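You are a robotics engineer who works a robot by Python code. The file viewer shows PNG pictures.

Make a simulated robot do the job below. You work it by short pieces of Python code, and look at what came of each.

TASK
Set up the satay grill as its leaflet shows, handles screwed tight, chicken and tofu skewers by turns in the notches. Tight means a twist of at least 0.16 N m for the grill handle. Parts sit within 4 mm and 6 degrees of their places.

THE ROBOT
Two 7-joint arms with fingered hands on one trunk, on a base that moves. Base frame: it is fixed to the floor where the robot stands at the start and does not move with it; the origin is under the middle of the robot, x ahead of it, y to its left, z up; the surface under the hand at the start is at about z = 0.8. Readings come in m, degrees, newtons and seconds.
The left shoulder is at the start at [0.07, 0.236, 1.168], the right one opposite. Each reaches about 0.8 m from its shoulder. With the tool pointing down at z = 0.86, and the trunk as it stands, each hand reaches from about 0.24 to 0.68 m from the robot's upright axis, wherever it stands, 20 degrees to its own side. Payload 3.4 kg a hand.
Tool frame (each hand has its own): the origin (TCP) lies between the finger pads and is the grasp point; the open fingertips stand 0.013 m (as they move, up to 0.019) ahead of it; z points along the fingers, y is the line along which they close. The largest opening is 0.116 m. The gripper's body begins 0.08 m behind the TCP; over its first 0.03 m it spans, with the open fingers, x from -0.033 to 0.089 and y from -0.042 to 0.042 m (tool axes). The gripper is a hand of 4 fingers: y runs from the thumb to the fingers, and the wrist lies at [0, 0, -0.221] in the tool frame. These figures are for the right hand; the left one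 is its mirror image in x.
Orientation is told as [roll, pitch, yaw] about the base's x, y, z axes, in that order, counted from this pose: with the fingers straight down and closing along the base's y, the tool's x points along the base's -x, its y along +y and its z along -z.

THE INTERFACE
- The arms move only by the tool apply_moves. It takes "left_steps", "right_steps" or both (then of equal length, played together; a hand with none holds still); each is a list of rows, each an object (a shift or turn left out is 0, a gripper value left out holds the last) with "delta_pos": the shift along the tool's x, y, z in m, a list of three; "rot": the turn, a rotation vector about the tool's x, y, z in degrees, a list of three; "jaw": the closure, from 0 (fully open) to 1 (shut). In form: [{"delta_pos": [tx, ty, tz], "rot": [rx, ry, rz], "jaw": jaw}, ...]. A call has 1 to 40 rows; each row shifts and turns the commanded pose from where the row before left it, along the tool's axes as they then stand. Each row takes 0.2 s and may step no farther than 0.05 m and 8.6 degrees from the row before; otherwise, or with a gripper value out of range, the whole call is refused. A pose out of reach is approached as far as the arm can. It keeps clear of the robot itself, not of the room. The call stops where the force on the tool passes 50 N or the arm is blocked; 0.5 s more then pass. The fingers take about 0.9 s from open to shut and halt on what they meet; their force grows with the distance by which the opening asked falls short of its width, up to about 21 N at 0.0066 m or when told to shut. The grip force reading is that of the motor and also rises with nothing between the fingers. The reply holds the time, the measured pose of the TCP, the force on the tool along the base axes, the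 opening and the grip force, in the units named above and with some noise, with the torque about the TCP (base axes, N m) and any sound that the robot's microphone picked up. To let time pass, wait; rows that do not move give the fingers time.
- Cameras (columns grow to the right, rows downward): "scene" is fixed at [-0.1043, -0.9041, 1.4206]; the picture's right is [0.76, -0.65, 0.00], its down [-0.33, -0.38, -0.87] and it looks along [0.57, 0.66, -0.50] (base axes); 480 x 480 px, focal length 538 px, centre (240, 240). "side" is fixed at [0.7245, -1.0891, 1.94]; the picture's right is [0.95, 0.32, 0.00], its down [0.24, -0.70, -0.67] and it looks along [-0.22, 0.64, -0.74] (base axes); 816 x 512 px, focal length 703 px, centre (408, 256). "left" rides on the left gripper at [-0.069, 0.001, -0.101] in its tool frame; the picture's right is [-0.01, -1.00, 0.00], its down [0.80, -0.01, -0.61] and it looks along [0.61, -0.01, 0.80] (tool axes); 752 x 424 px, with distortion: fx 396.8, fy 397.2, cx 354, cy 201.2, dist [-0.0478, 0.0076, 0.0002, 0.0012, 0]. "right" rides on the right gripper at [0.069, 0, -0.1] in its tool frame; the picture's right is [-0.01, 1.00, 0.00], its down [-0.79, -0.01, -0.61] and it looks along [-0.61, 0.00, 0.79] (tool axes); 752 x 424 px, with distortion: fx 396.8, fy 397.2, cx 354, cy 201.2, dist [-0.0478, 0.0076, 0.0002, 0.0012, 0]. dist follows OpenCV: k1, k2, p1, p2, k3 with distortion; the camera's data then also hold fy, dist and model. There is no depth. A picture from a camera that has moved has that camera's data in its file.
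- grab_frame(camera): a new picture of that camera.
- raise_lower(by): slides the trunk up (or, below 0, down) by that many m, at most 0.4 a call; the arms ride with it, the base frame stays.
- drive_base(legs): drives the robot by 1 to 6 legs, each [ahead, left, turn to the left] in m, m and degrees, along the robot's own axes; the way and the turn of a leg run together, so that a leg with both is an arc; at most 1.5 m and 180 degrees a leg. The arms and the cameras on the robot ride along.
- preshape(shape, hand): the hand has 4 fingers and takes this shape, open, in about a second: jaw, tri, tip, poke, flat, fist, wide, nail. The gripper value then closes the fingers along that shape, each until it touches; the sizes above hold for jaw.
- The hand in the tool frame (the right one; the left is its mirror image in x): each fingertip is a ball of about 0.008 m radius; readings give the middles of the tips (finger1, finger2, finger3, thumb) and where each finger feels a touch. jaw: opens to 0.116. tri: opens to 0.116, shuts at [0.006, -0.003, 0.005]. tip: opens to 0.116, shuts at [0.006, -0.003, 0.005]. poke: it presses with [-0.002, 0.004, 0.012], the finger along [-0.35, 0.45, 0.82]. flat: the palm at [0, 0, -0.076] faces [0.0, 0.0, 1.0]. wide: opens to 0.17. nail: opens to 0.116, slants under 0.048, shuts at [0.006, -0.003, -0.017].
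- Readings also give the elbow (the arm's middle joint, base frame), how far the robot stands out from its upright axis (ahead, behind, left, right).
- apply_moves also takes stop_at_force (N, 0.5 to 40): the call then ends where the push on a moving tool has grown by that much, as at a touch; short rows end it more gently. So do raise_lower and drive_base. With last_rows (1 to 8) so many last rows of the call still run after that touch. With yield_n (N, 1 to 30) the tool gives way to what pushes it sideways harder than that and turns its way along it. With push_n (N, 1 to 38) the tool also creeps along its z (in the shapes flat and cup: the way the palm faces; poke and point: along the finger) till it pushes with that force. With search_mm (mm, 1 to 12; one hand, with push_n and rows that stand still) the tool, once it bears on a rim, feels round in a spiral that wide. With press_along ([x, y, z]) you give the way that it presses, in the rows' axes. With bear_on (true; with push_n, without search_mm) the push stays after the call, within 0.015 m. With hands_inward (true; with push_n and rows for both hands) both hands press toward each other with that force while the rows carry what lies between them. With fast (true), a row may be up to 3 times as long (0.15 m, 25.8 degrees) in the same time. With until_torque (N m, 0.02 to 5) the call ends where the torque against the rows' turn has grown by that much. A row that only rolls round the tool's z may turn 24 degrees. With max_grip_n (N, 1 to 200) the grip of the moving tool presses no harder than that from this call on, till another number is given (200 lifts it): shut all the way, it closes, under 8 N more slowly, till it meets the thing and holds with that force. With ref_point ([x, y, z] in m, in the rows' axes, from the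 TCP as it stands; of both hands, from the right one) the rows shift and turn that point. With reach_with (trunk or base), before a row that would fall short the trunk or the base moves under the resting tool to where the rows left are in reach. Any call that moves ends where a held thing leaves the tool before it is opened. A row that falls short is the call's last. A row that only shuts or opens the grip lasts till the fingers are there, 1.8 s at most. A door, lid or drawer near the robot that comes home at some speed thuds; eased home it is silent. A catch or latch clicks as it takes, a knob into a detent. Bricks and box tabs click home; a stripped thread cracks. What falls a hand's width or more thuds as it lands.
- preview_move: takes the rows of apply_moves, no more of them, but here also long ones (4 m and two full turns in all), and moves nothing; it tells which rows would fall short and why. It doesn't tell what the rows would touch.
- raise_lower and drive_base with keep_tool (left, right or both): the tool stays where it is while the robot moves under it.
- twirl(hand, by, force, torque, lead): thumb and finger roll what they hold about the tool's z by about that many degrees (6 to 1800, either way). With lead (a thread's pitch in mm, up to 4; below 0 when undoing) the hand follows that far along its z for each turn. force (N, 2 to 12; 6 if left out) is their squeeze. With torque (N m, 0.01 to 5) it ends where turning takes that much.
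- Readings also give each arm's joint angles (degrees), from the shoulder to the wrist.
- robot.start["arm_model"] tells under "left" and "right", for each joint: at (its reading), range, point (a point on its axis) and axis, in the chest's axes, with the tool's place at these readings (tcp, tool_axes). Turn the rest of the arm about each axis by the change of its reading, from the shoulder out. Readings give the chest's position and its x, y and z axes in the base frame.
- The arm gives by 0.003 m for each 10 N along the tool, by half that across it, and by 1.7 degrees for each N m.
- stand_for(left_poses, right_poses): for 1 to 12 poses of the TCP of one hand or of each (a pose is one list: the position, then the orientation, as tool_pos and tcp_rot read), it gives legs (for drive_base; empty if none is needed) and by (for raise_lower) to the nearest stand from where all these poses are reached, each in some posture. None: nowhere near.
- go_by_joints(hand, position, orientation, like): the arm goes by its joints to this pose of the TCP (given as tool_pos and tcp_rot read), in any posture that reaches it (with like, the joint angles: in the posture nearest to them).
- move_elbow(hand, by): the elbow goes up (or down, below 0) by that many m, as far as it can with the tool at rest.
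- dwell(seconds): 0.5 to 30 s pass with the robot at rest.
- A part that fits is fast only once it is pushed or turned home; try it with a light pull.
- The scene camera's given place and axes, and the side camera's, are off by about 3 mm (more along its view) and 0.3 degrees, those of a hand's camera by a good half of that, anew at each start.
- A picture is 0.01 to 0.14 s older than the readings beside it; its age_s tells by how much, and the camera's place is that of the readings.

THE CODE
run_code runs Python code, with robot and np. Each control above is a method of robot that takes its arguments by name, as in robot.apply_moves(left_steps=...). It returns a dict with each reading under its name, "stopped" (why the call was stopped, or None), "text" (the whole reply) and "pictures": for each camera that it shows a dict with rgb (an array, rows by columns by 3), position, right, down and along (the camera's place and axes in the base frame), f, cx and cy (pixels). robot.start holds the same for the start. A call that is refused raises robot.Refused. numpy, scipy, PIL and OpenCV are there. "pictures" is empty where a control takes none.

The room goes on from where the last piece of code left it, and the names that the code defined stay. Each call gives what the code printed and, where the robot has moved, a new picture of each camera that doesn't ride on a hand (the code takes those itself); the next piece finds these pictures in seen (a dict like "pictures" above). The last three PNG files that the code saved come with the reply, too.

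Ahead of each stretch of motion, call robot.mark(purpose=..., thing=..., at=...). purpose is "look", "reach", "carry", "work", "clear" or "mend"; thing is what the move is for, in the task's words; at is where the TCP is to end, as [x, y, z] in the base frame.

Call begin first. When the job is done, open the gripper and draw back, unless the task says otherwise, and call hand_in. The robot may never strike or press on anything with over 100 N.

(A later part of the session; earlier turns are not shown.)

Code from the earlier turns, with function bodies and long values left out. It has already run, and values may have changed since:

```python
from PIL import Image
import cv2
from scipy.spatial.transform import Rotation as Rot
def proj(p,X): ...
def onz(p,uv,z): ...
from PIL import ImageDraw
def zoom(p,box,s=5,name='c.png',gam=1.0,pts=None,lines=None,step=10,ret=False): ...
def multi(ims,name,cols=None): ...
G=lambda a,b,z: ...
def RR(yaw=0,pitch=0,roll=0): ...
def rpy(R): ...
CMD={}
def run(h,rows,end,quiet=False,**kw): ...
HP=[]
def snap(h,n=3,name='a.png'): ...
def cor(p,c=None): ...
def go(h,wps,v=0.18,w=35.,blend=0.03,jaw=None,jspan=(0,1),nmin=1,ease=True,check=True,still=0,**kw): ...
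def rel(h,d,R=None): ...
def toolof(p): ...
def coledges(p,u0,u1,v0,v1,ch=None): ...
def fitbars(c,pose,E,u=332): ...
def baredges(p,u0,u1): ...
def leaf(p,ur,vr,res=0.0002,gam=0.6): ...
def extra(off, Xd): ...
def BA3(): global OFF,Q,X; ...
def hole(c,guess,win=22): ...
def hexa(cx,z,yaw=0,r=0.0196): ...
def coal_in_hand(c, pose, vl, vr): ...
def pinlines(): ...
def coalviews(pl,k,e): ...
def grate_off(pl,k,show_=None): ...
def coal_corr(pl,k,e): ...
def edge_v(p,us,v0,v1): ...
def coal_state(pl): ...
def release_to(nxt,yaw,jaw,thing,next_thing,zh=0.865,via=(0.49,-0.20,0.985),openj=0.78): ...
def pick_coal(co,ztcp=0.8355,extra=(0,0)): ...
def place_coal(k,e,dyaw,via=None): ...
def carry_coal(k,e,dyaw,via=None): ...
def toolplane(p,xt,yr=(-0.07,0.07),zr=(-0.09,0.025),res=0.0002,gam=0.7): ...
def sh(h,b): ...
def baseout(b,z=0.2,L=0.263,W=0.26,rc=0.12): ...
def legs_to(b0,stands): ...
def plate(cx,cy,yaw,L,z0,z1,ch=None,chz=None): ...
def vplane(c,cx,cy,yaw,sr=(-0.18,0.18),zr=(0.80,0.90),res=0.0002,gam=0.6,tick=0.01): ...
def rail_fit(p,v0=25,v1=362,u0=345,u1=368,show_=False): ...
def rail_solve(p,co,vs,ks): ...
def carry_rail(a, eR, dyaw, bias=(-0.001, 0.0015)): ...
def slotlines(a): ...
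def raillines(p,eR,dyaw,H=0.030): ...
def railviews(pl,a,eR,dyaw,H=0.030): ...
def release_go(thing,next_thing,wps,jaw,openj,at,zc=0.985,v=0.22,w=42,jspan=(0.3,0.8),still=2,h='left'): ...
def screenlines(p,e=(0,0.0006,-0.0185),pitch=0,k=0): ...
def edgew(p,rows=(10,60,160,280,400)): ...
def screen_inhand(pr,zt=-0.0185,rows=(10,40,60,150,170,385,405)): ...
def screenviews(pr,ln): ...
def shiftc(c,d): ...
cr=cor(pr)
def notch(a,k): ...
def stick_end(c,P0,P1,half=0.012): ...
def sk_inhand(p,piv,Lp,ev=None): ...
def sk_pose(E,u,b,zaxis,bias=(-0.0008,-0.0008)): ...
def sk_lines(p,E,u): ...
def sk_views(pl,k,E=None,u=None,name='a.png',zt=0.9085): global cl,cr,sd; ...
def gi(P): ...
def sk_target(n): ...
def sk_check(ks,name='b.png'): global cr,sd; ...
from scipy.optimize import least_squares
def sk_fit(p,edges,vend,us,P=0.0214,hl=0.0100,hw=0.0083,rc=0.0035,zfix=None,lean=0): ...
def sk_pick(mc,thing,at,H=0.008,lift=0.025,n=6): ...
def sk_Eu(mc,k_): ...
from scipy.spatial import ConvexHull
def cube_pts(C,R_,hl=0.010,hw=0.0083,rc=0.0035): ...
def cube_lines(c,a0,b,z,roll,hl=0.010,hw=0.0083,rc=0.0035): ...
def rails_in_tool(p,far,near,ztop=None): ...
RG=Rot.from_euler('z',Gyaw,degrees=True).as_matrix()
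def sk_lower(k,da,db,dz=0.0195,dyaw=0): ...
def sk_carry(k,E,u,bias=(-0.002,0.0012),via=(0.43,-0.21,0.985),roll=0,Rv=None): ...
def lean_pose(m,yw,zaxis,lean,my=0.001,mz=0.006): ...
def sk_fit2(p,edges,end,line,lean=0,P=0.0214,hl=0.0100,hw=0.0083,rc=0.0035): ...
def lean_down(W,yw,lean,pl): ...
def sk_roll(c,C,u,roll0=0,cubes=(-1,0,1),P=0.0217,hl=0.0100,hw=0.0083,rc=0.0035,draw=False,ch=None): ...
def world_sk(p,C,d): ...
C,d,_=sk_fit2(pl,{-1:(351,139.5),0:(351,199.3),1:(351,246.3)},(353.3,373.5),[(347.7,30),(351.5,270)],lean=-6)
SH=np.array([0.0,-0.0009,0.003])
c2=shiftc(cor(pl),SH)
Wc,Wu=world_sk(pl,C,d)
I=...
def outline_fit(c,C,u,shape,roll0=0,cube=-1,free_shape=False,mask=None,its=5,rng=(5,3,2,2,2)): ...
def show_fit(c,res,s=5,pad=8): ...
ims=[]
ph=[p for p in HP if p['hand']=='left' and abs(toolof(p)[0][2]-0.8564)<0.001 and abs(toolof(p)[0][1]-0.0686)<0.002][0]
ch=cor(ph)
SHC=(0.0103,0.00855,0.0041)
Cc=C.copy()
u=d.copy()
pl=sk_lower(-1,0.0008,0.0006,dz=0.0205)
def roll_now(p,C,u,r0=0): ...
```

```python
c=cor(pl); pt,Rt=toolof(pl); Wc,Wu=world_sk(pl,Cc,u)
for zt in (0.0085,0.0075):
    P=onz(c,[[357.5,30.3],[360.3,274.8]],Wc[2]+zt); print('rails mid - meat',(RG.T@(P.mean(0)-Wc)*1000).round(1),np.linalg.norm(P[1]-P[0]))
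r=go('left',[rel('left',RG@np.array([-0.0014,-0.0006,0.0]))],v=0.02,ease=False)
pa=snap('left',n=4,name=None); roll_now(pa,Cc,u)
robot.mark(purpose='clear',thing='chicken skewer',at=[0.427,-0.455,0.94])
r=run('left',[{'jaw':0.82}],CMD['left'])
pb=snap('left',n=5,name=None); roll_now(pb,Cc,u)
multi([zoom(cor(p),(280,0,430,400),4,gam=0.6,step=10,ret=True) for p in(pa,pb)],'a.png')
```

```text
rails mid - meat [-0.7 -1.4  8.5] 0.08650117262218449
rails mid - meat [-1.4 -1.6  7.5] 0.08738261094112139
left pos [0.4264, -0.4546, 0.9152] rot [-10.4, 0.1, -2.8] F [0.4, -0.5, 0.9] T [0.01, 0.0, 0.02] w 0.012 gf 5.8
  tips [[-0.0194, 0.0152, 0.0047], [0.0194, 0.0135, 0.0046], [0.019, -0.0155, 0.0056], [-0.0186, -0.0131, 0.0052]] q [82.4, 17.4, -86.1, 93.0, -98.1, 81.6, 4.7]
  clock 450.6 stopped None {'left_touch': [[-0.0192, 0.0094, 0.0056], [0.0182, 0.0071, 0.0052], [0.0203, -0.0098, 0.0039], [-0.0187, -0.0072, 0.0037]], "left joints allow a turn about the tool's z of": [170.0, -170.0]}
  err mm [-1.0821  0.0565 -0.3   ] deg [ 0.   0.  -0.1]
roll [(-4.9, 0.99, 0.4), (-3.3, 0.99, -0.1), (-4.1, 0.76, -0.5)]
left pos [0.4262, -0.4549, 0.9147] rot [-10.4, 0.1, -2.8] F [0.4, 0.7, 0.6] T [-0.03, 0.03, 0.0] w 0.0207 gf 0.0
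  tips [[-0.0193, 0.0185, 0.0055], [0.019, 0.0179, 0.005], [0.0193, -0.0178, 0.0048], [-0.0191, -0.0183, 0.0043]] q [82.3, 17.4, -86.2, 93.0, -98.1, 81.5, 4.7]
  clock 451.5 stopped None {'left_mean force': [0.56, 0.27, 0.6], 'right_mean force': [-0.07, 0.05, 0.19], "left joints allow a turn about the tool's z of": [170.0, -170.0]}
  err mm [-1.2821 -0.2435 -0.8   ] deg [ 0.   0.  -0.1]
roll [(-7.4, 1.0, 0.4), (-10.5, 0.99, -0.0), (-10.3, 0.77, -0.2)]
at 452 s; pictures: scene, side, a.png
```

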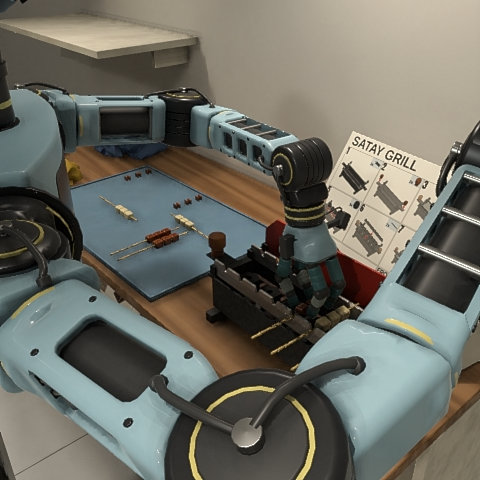

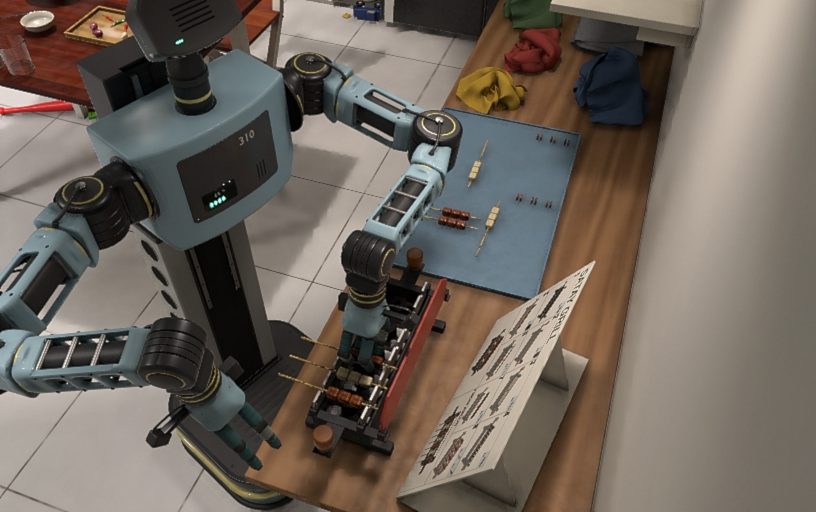

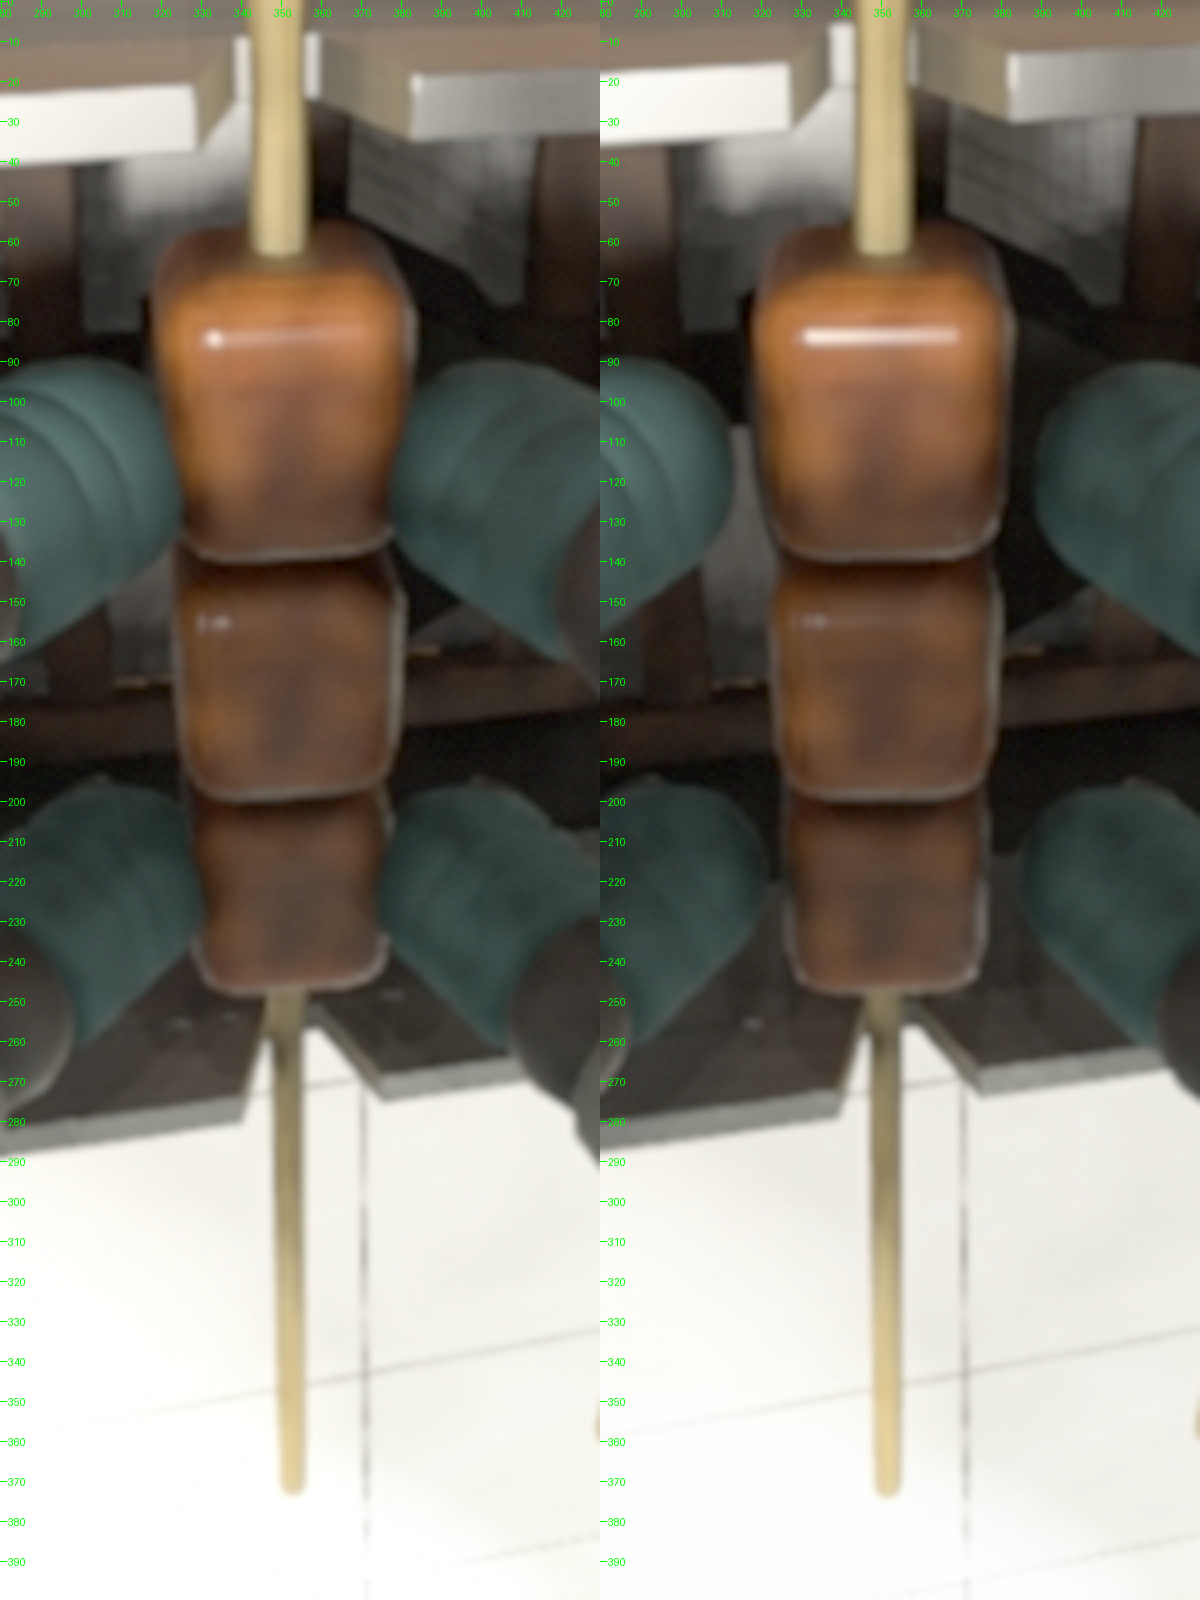

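```python
def roll_about(ang,C,u,extra=(0,0,0),w=25):
    p0,R_=CMD['left']; A=p0+R_@C; ax=-(R_@u); Rr=Rot.from_rotvec(np.radians(ang)*ax).as_matrix()
    return go('left',[(A+Rr@(p0-A)+np.array(extra),Rr@R_)],v=0.03,w=w,nmin=3,ease=False,check=False)
pc=snap('left',n=5,name=None); roll_now(pc,Cc,u)
robot.mark(purpose='mend',thing='chicken skewer',at=[0.426,-0.457,0.915])
r=run('left',[{'jaw':1.0}]*2,CMD['left'],max_grip_n=2.5)
pa=snap('left',n=4,name=None); roll_now(pa,Cc,u)
r=roll_about(10.0,Cc,u)
pa2=snap('left',n=4,name=None); roll_now(pa2,Cc,u)
multi([zoom(cor(p),(280,0,430,400),4,gam=0.6,step=10,ret=True) for p in(pa,pa2)],'a.png')
```

```text
roll [(-7.4, 1.0, 0.4), (-8.0, 0.99, 0.2), (-10.3, 0.77, -0.2)]
left pos [0.4265, -0.4549, 0.9147] rot [-10.4, 0.1, -2.8] F [0.2, 0.7, -0.3] T [0.02, 0.0, -0.04] w 0.0137 gf 2.8
  tips [[-0.0184, 0.0149, 0.0043], [0.019, 0.014, 0.0052], [0.0192, -0.0147, 0.0052], [-0.019, -0.0144, 0.0048]] q [82.3, 17.4, -86.2, 93.0, -98.1, 81.5, 4.7]
  clock 452.4 stopped None {'left_mean force': [-0.19, 0.17, 0.01], 'left_touch': [[-0.0193, 0.0091, 0.0045], [0.019, 0.0073, 0.0052], [0.0195, -0.009, 0.0039], [-0.0189, -0.0085, 0.0033]], 'right_mean force': [0.01, 0.24, 0.19], "left joints allow a turn about the tool's z of": [170.0, -170.0]}
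  err mm [-0.9821 -0.2435 -0.8   ] deg [ 0.   0.  -0.1]
roll [(-11.1, 0.99, 0.8), (-9.4, 0.99, 0.6), (-7.9, 0.82, 0.2)]
left pos [0.4265, -0.4575, 0.9145] rot [-0.1, 0.3, -2.7] F [0.3, 0.3, 0.3] T [0.01, -0.02, -0.07] w 0.0139 gf 2.4
  tips [[-0.0184, 0.0149, 0.0043], [0.0187, 0.0138, 0.0047], [0.0196, -0.0163, 0.0053], [-0.019, -0.0144, 0.0048]] q [85.0, 8.8, -88.2, 82.6, -94.9, 90.1, 3.2]
  clock 453.5 stopped None {'left_touch': [[-0.0188, 0.0079, 0.0048], [0.0185, 0.0078, 0.005], [0.0186, -0.0095, 0.0038], [-0.0174, -0.0083, 0.0039]], "left joints allow a turn about the tool's z of": [170.0, -170.0]}
  err mm [-0.9301 -0.9177 -1.0747] deg [ 0.3016 -0.0144 -0.0037]
roll [(-1.2, 1.0, 0.9), (-0.4, 1.0, 0.8), (0.3, 0.95, 0.5)]
at 454 s; pictures: scene, side, a.png
```

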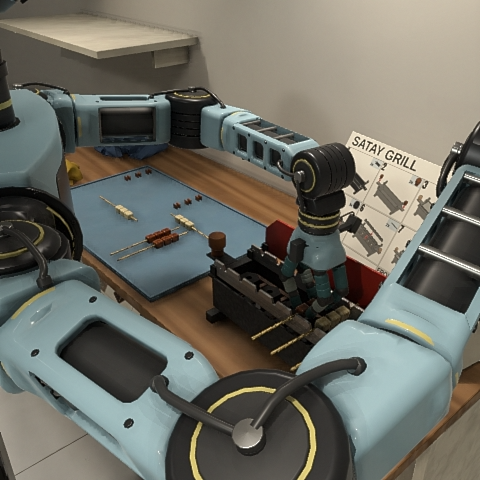

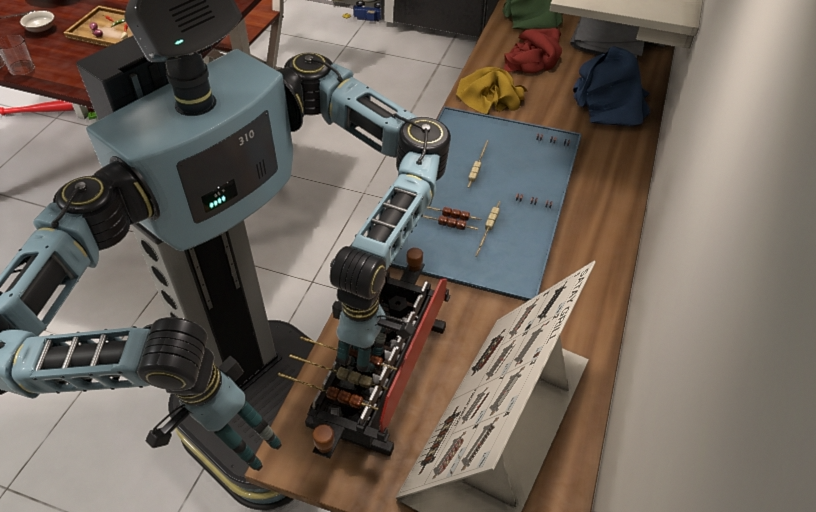

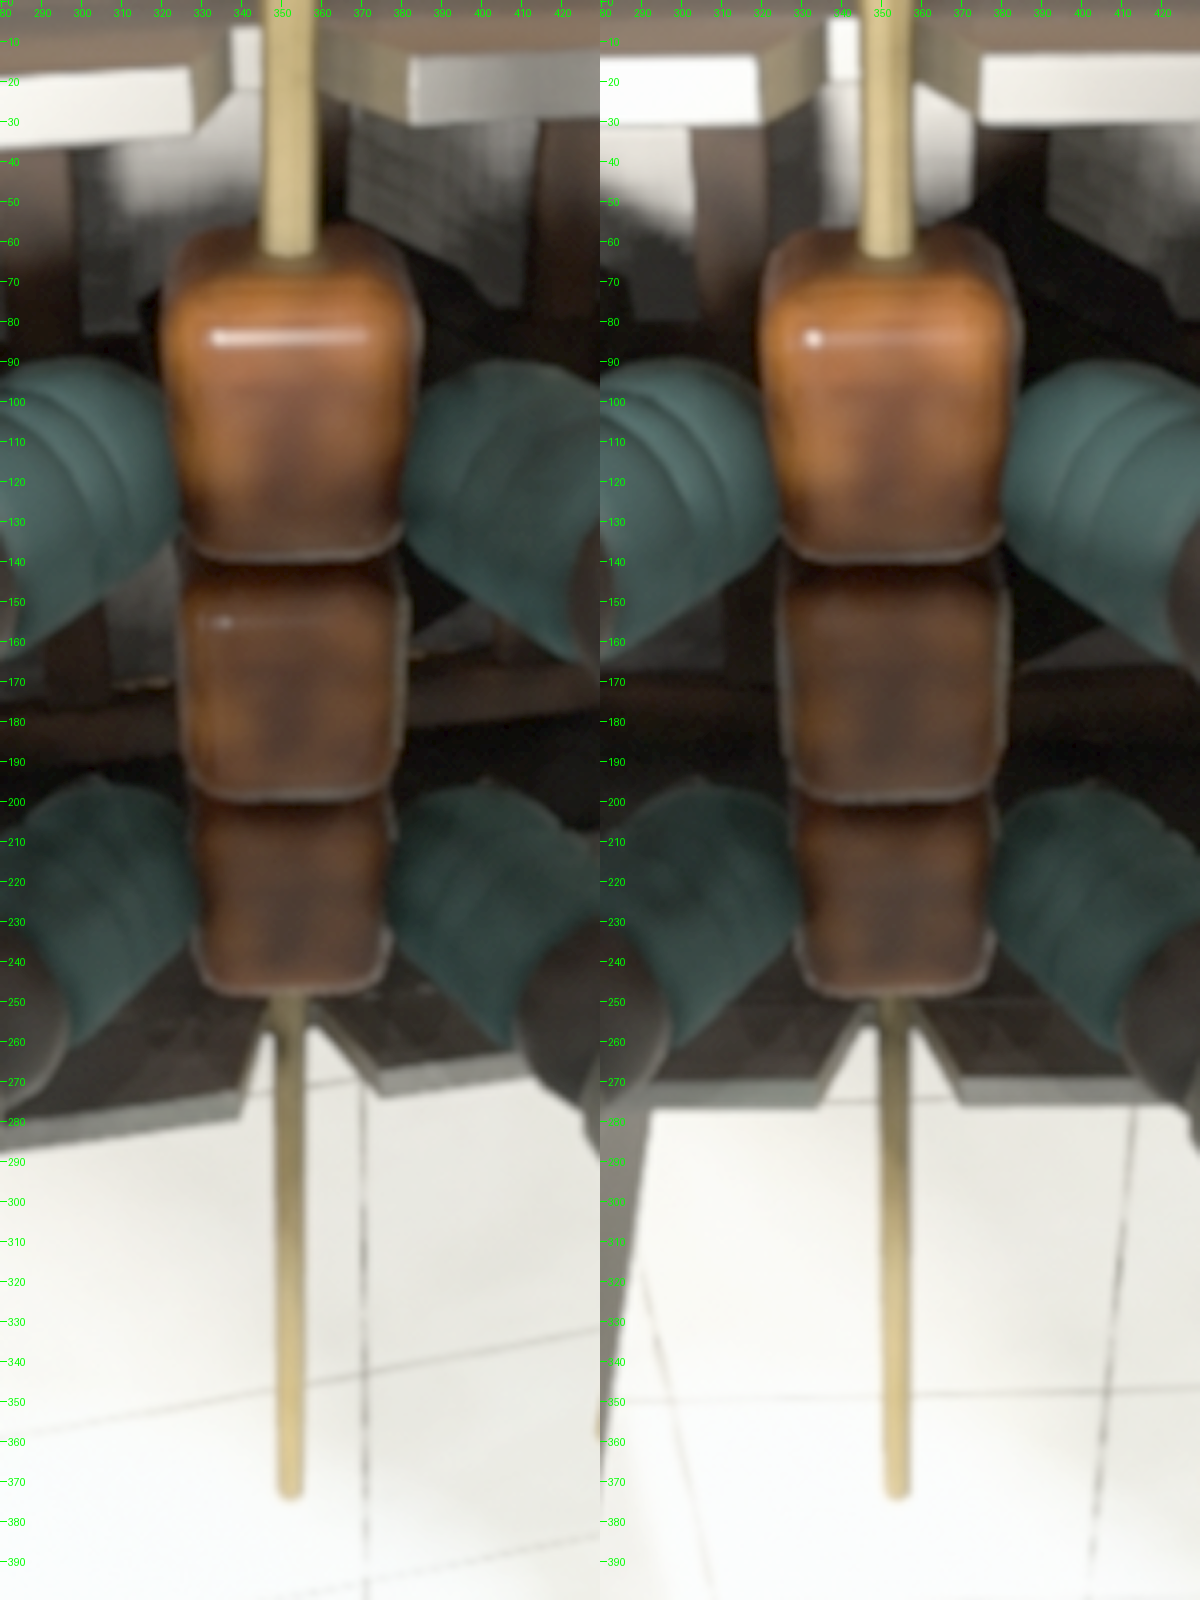

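```python
robot.mark(purpose='clear',thing='chicken skewer',at=[0.426,-0.457,0.94])
Wc,Wu=world_sk(pa2,Cc,u)
r=run('left',[{'jaw':0.87},{'jaw':0.82}],CMD['left'])
pb=snap('left',n=5,name=None); roll_now(pb,Cc,u)
r=go('left',[rel('left',(0,0,0.024))],v=0.05,still=1)
pc=snap('left',n=6,name=None); c=cor(pc)
print(sk_roll(c,Wc,Wu,hl=0.0103,hw=0.00855,rc=0.0041))
ims=[]
for cb in(-1,0,1):
    res=outline_fit(c,Wc,Wu,SHC,cube=cb); print(res[0].round(2),res[1].round(2)); ims.append(show_fit(c,res))
multi(ims,'b.png')
multi([zoom(cor(pb),(280,0,430,400),3,gam=0.6,step=10,ret=True),zoom(cor(pc),(280,0,640,400),3,gam=0.6,step=20,ret=True)],'a.png')
Image.open('a.png').crop((0,0,2000,1200)).save('a.png')
```

```text
left pos [0.4265, -0.4574, 0.9145] rot [0.0, 0.2, -2.7] F [0.1, -0.2, 0.2] T [-0.02, 0.0, 0.0] w 0.021 gf 0.1
  tips [[-0.0191, 0.0175, 0.0046], [0.0196, 0.019, 0.0046], [0.0191, -0.0188, 0.0047], [-0.0188, -0.0183, 0.005]] q [85.0, 8.7, -88.2, 82.6, -95.0, 90.1, 3.3]
  clock 454.5 stopped None {'left_mean force': [-0.11, 0.09, -0.09], 'right_mean force': [0.29, 0.33, 0.0], "left joints allow a turn about the tool's z of": [170.0, -170.0]}
  err mm [-0.9301 -0.8177 -1.0747] deg [ 0.3968 -0.119  -0.0038]
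roll [(4.9, 0.92, 1.0), (7.2, 0.97, 0.6), (6.9, 0.97, -0.0)]
left pos [0.4264, -0.4576, 0.9397] rot [0.0, 0.2, -2.7] F [0.3, -0.4, 0.0] T [0.02, 0.03, 0.01] w 0.021 gf 0.0
  tips [[-0.0191, 0.0175, 0.0046], [0.0196, 0.019, 0.0046], [0.0191, -0.0188, 0.0047], [-0.0193, -0.0184, 0.0049]] q [87.0, 8.6, -86.5, 82.7, -93.2, 92.4, 3.4]
  clock 455.9 stopped None {"left joints allow a turn about the tool's z of": [170.0, -170.0]}
  err mm [-1.0301 -1.0177  0.1253] deg [ 0.3968 -0.119  -0.0038]
[(9.9, 0.98, 1.0), (7.6, 0.99, 0.4), (9.1, 0.99, -0.2)]
[-0.29 -0.64 10.22] 0.2
[-0.11 -0.56 11.16] 0.2
[ 0.19 -0.45 11.39] 0.2
at 456 s; pictures: scene, side, b.png, a.png
```

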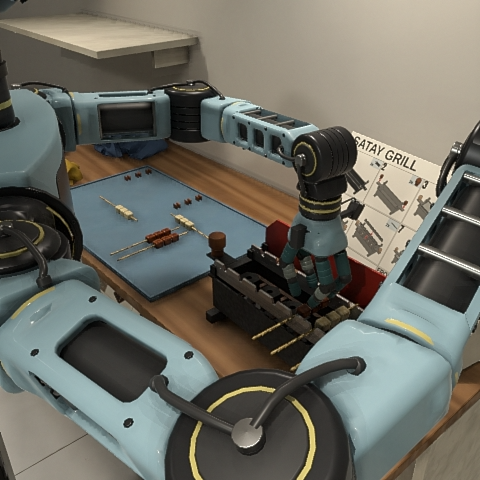

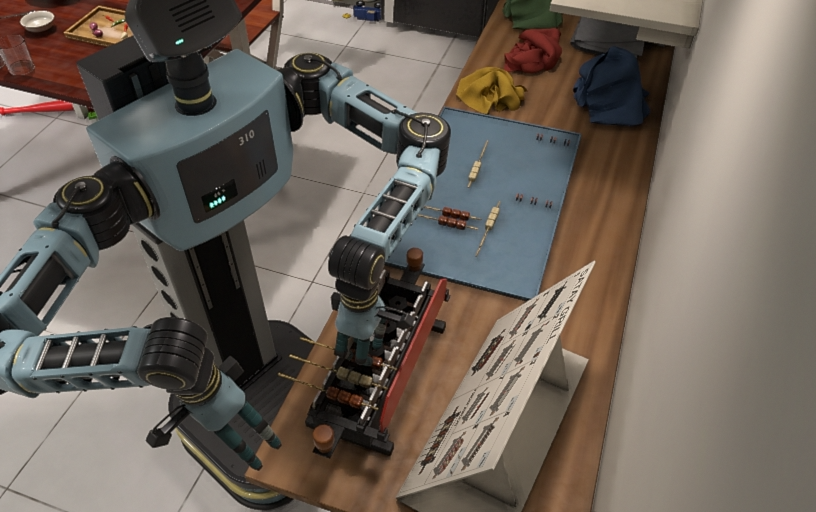

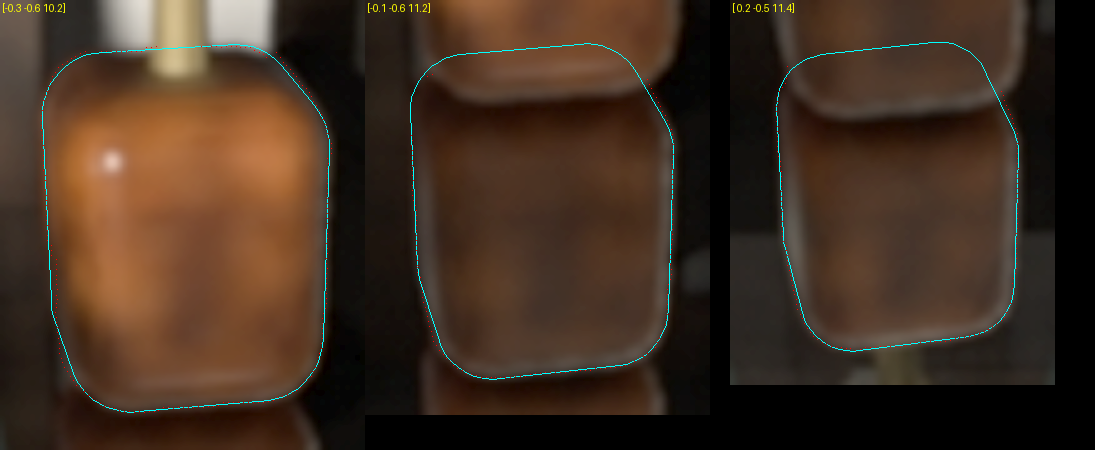

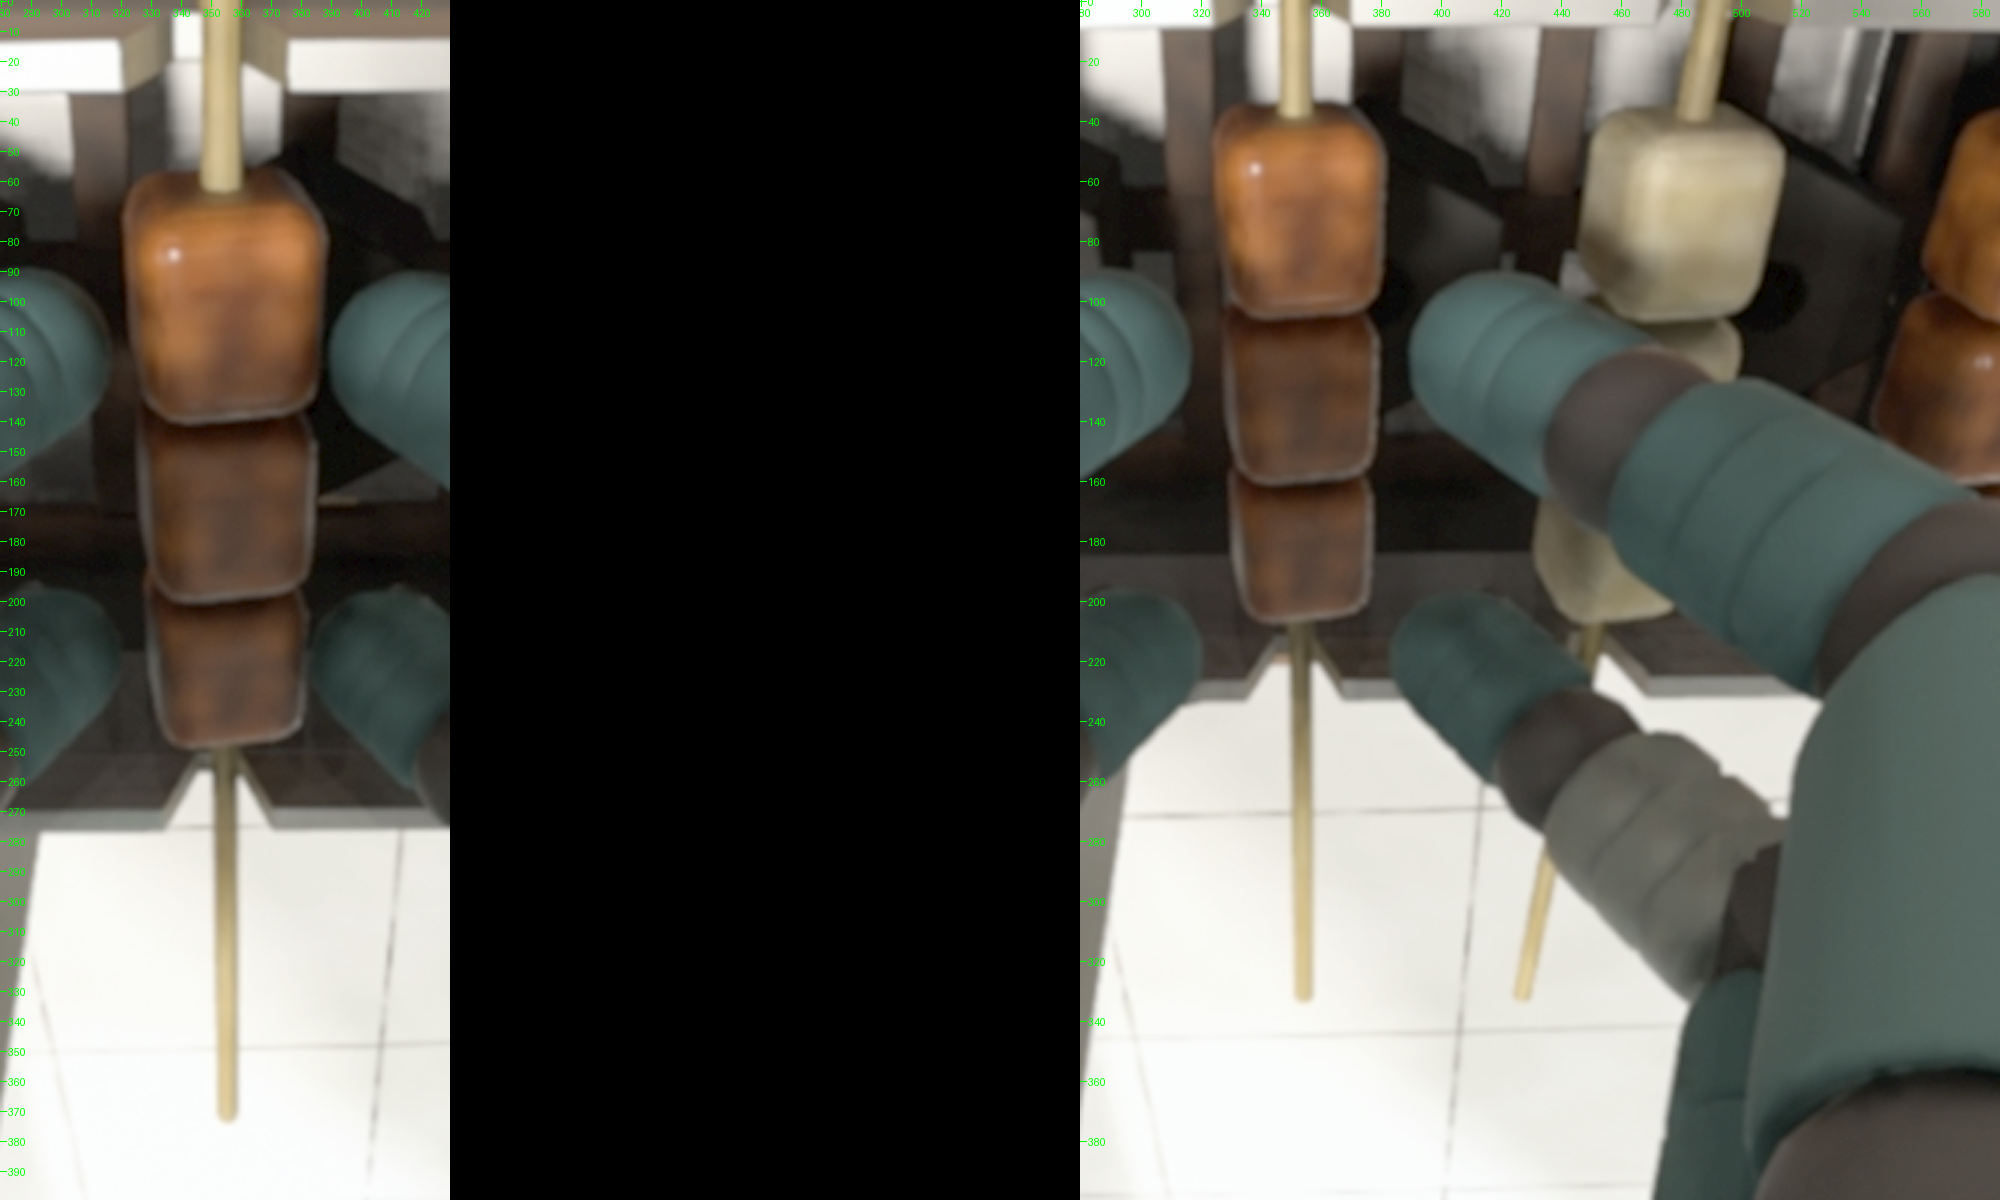

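```python
m,yw=sk_target('t3'); print(m,yw)
pt=CMD['left'][0]
wps=[((pt[0],pt[1]+0.01,0.975),None),((0.435,-0.21,0.98),RR(-20)),((m[0],m[1]-0.02,0.93),RR(yw)),((m[0],m[1],0.853),RR(yw))]
go('left',wps+[((m[0],m[1],0.823),None)],v=0.2,w=42,blend=0.035,check='only')
```

```text
[0.4571 0.19  ] -89.54450218978265
22 every row is in reach
left fingertips at the last pose, as now bent (base frame): [[0.476, 0.171, 0.82], [0.476, 0.209, 0.82], [0.438, 0.209, 0.82], [0.439, 0.171, 0.82]]
at 456 s; pictures: scene, side
```

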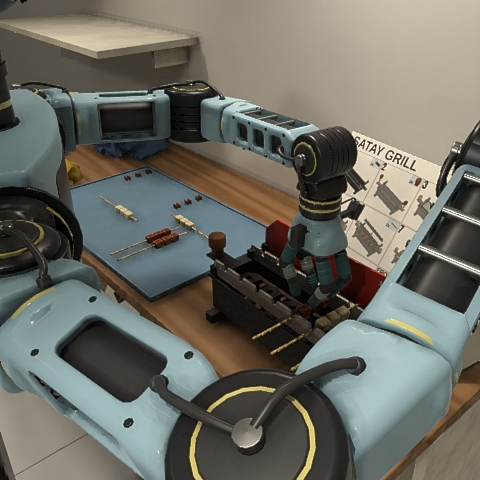

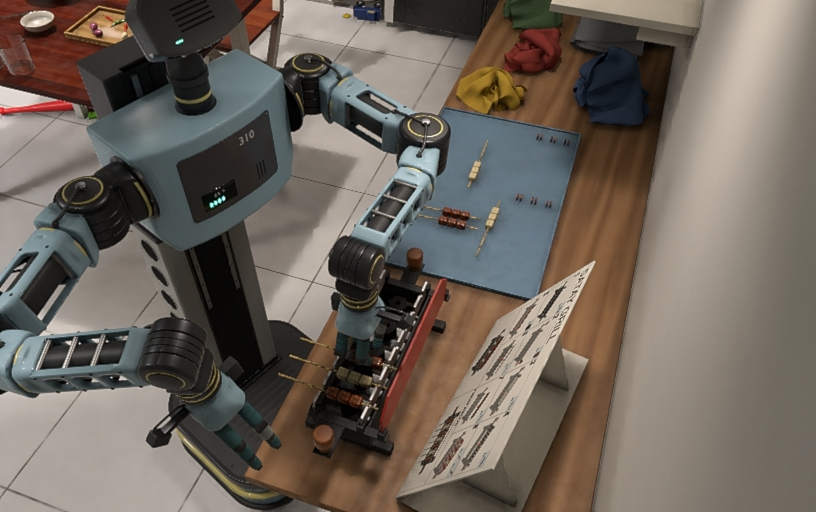

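```python
robot.mark(purpose='reach',thing='tofu skewer',at=[float(m[0]),float(m[1]),0.823])
r=go('left',wps,v=0.2,w=42,blend=0.035,jaw=0.79,jspan=(0.3,0.8),still=2)
pl=snap('left',n=5,name='b.png'); print(toolof(pl)[0],rpy(toolof(pl)[1]))
zoom(cor(pl),(260,0,450,424),4,name='a.png',gam=0.8,step=10)
```

```text
left pos [0.4582, 0.19, 0.854] rot [0.1, 0.0, -89.7] F [0.6, 0.3, 0.1] T [0.02, 0.01, 0.01] w 0.0245 gf 0.0
  tips [[-0.0197, 0.0202, 0.0053], [0.0187, 0.0203, 0.0048], [0.0192, -0.0196, 0.0053], [-0.0191, -0.0196, 0.005]] q [80.5, 117.8, -101.1, 107.0, -91.7, 69.9, -168.3]
  clock 461.6 stopped None {'left_mean force': [0.08, 0.23, -0.25], 'right_mean force': [-0.15, 0.03, -0.01], "left joints allow a turn about the tool's z of": [0.0, -340.0]}
  err mm [1.1117 0.0178 1.    ] deg [ 0.0007 -0.1    -0.1555]
[0.4577 0.1902 0.8536] [  0.0167   0.331  -89.7055]
at 462 s; pictures: scene, side, b.png, a.png
```

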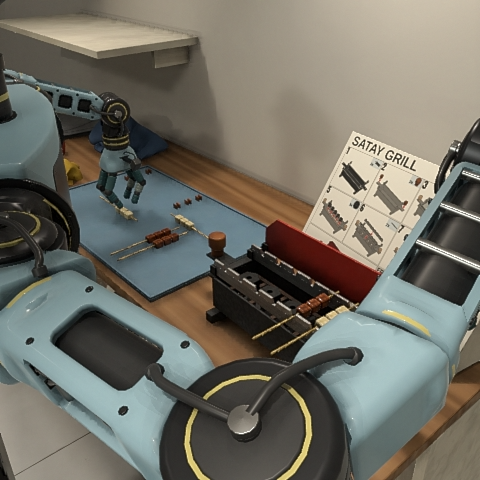

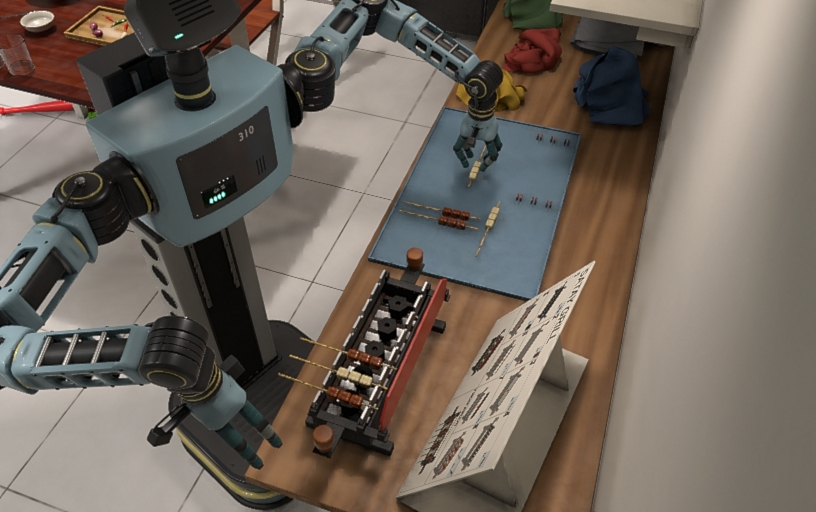

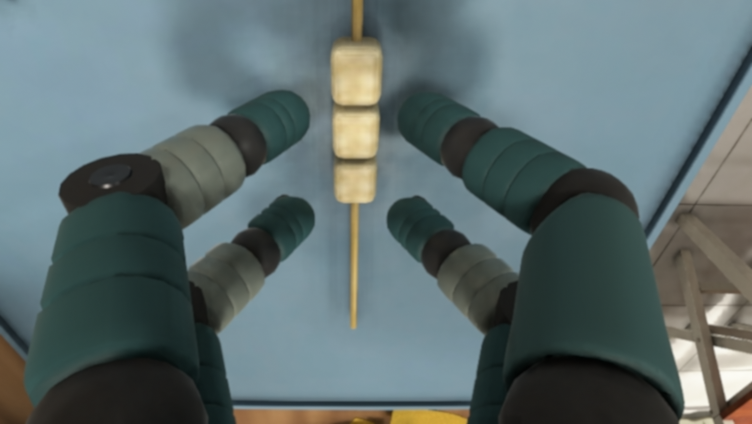

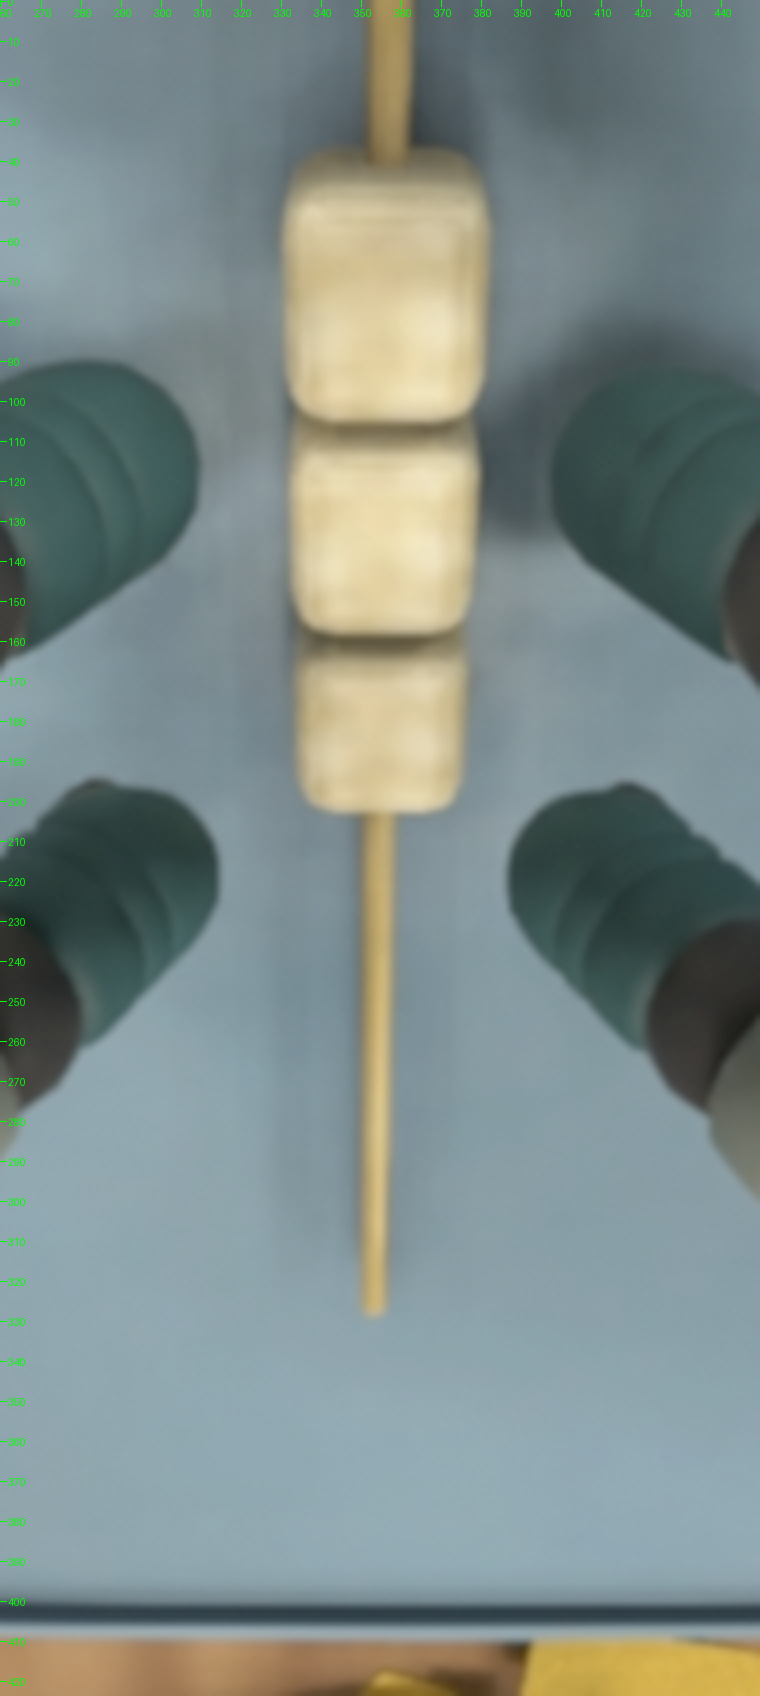

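```python
mc,k_=sk_fit(pl,{-1:105.2,0:158.3,1:202.8},328.8,[(357.0,15,0),(354.2,215,0),(353.2,322,0)])
print(robot.start['arm_model']['left'].keys() if isinstance(robot.start['arm_model']['left'],dict) else '')
```

```text
meat centre x 1.2 y -1.4 z 39.0 yaw -0.21 res [ 0.08 -0.18  0.1   0.  ] axis world z 0.8146
dict_keys(['at', 'range', 'point', 'axis', 'slides', 'tcp', 'tool_axes'])
at 462 s; pictures: none, as the robot has not moved
```

```python
pl=sk_pick(mc,'tofu skewer',G(0,0,0.917))
```

```text
left pos [0.4575, 0.1915, 0.8245] rot [0.0, 0.0, -89.7] F [-0.2, -0.4, -0.6] T [0.03, -0.01, 0.0] w 0.0245 gf 0.2
  tips [[-0.0197, 0.0202, 0.0053], [0.0187, 0.0203, 0.0048], [0.0192, -0.0196, 0.0053], [-0.0191, -0.0196, 0.005]] q [79.0, 115.4, -105.5, 104.9, -92.2, 64.2, -168.0]
  clock 463.0 stopped None {"left joints allow a turn about the tool's z of": [0.0, -340.0]}
  err mm [1.7946 0.3099 2.5025] deg [ 0.      0.     -0.1555]
left pos [0.4576, 0.1913, 0.8245] rot [0.1, 0.0, -89.7] F [0.3, 0.3, 0.1] T [-0.03, 0.02, 0.03] w 0.0143 gf 6.1
  tips [[-0.0196, 0.0138, 0.0039], [0.0196, 0.0137, 0.0049], [0.0186, -0.014, 0.0039], [-0.0199, -0.0134, 0.004]] q [79.0, 115.4, -105.5, 104.9, -92.3, 64.1, -168.0]
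  clock 464.4 stopped None {'left_mean force': [-0.23, -0.18, 0.08], 'left_touch': [[-0.0193, 0.0079, 0.0042], [0.0191, 0.0082, 0.0049], [0.0194, -0.0085, 0.0045], [-0.0185, -0.0089, 0.0043]], 'right_mean force': [-0.1, 0.34, -0.22], "left joints allow a turn about the tool's z of": [0.0, -340.0]}
  err mm [1.8946 0.1099 2.5025] deg [ 0.0007 -0.1    -0.1555]
left pos [0.4566, 0.1905, 0.8488] rot [0.1, 0.0, -89.7] F [0.0, -0.6, -0.7] T [0.02, -0.02, 0.01] w 0.0143 gf 6.3
  tips [[-0.0196, 0.0138, 0.0039], [0.0196, 0.0137, 0.0049], [0.0186, -0.014, 0.0039], [-0.0199, -0.0134, 0.004]] q [78.8, 117.5, -101.2, 107.0, -91.4, 68.1, -168.2]
  clock 465.8 stopped None {'left_touch': [[-0.019, 0.0083, 0.0038], [0.0193, 0.0081, 0.0048], [0.0197, -0.0099, 0.0038], [-0.0193, -0.0088, 0.0038]], "left joints allow a turn about the tool's z of": [0.0, -340.0]}
  err mm [ 0.8946 -0.6901  1.8025] deg [ 0.0007 -0.1    -0.1555]
[0.4574 0.1905 0.8483]
at 466 s; pictures: scene, side, a.png
```

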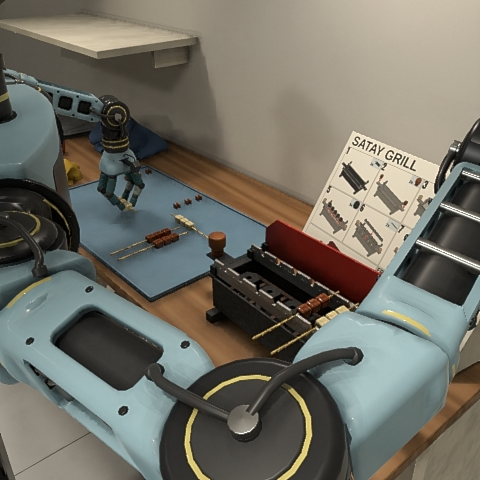

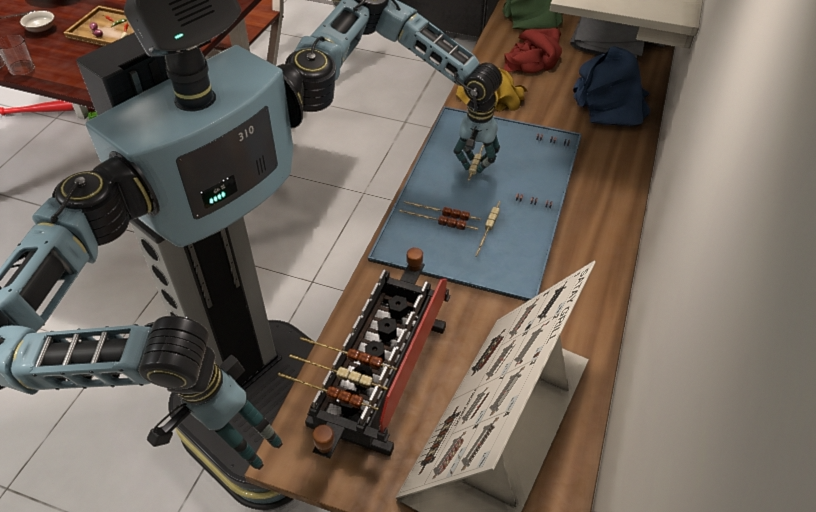

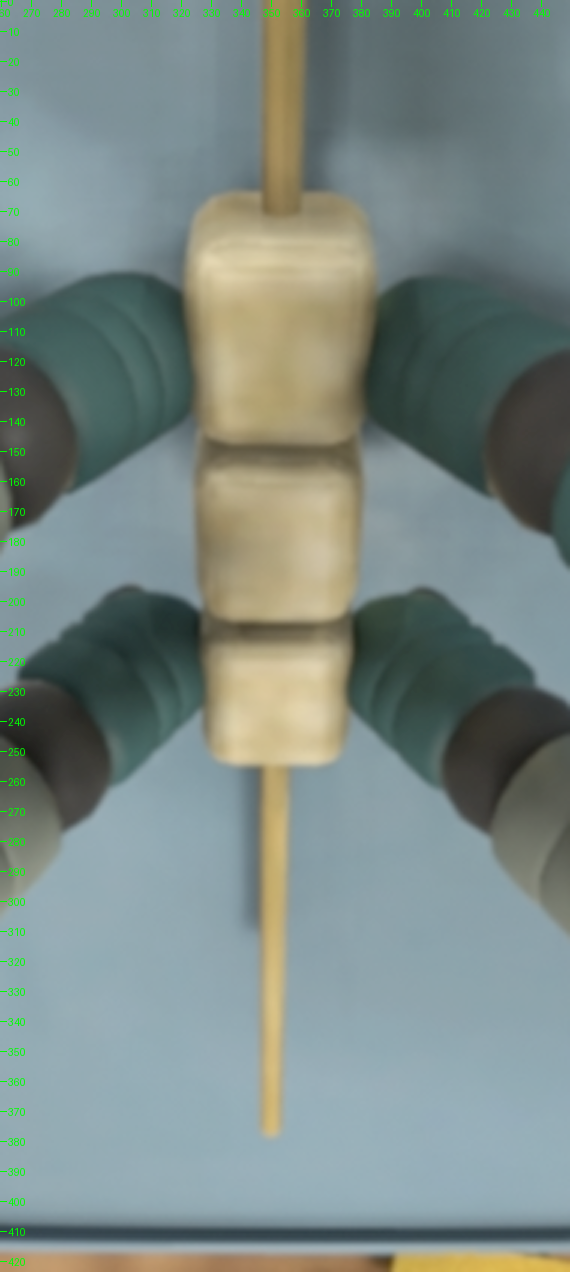

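```python
mc,k_=sk_fit(pl,{-1:147.3,0:206.5,1:254.5},378.5,[(353.8,20,0),(351,265,0),(349.8,370,0)])
E,u=sk_Eu(mc,k_); C=mc.copy()
roll_now(pl,C,u)
pl=sk_carry(0,E,u,bias=(-0.002,0.0012),via=(0.44,-0.19,0.985),roll=-10,Rv=RR(-22))
roll_now(pl,C,u,r0=-10)
```

```text
meat centre x 1.0 y -0.1 z 9.0 yaw 0.01 res [ 0.11 -0.16 -0.01  0.08] axis world z 0.8393
roll [(0.8, 0.98, 0.1), (0.7, 1.0, 0.1), (1.0, 1.0, -0.7)]
left pos [0.4279, -0.4128, 0.9331] rot [-9.7, 0.0, -2.3] F [0.3, 1.0, 0.1] T [0.02, -0.03, -0.01] w 0.0143 gf 6.6
  tips [[-0.0196, 0.0138, 0.0039], [0.0196, 0.0137, 0.0049], [0.0186, -0.014, 0.0039], [-0.0199, -0.0134, 0.004]] q [83.7, 25.7, -85.2, 102.4, -96.3, 83.5, 6.3]
  clock 472.2 stopped None {'left_mean force': [0.31, -0.08, 0.0], 'left_touch': [[-0.0195, 0.0092, 0.0047], [0.0193, 0.0096, 0.0051], [0.0196, -0.0086, 0.0045], [-0.0187, -0.0078, 0.0043]], 'right_mean force': [-0.22, 0.2, -0.22], "left joints allow a turn about the tool's z of": [170.0, -180.0]}
  err mm [-0.9091 -0.0626  0.2473] deg [ 0.2997 -0.0125 -0.5418]
off [-1.3749  0.0028 -0.7256] [-9.5877  0.0136 -2.2961] [-10.       0.0018  -1.7582]
roll [(-8.8, 1.0, -0.1), (-8.9, 1.0, -0.8), (-9.3, 0.96, -1.6)]
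at 472 s; pictures: scene, side, a.png, b.png
```

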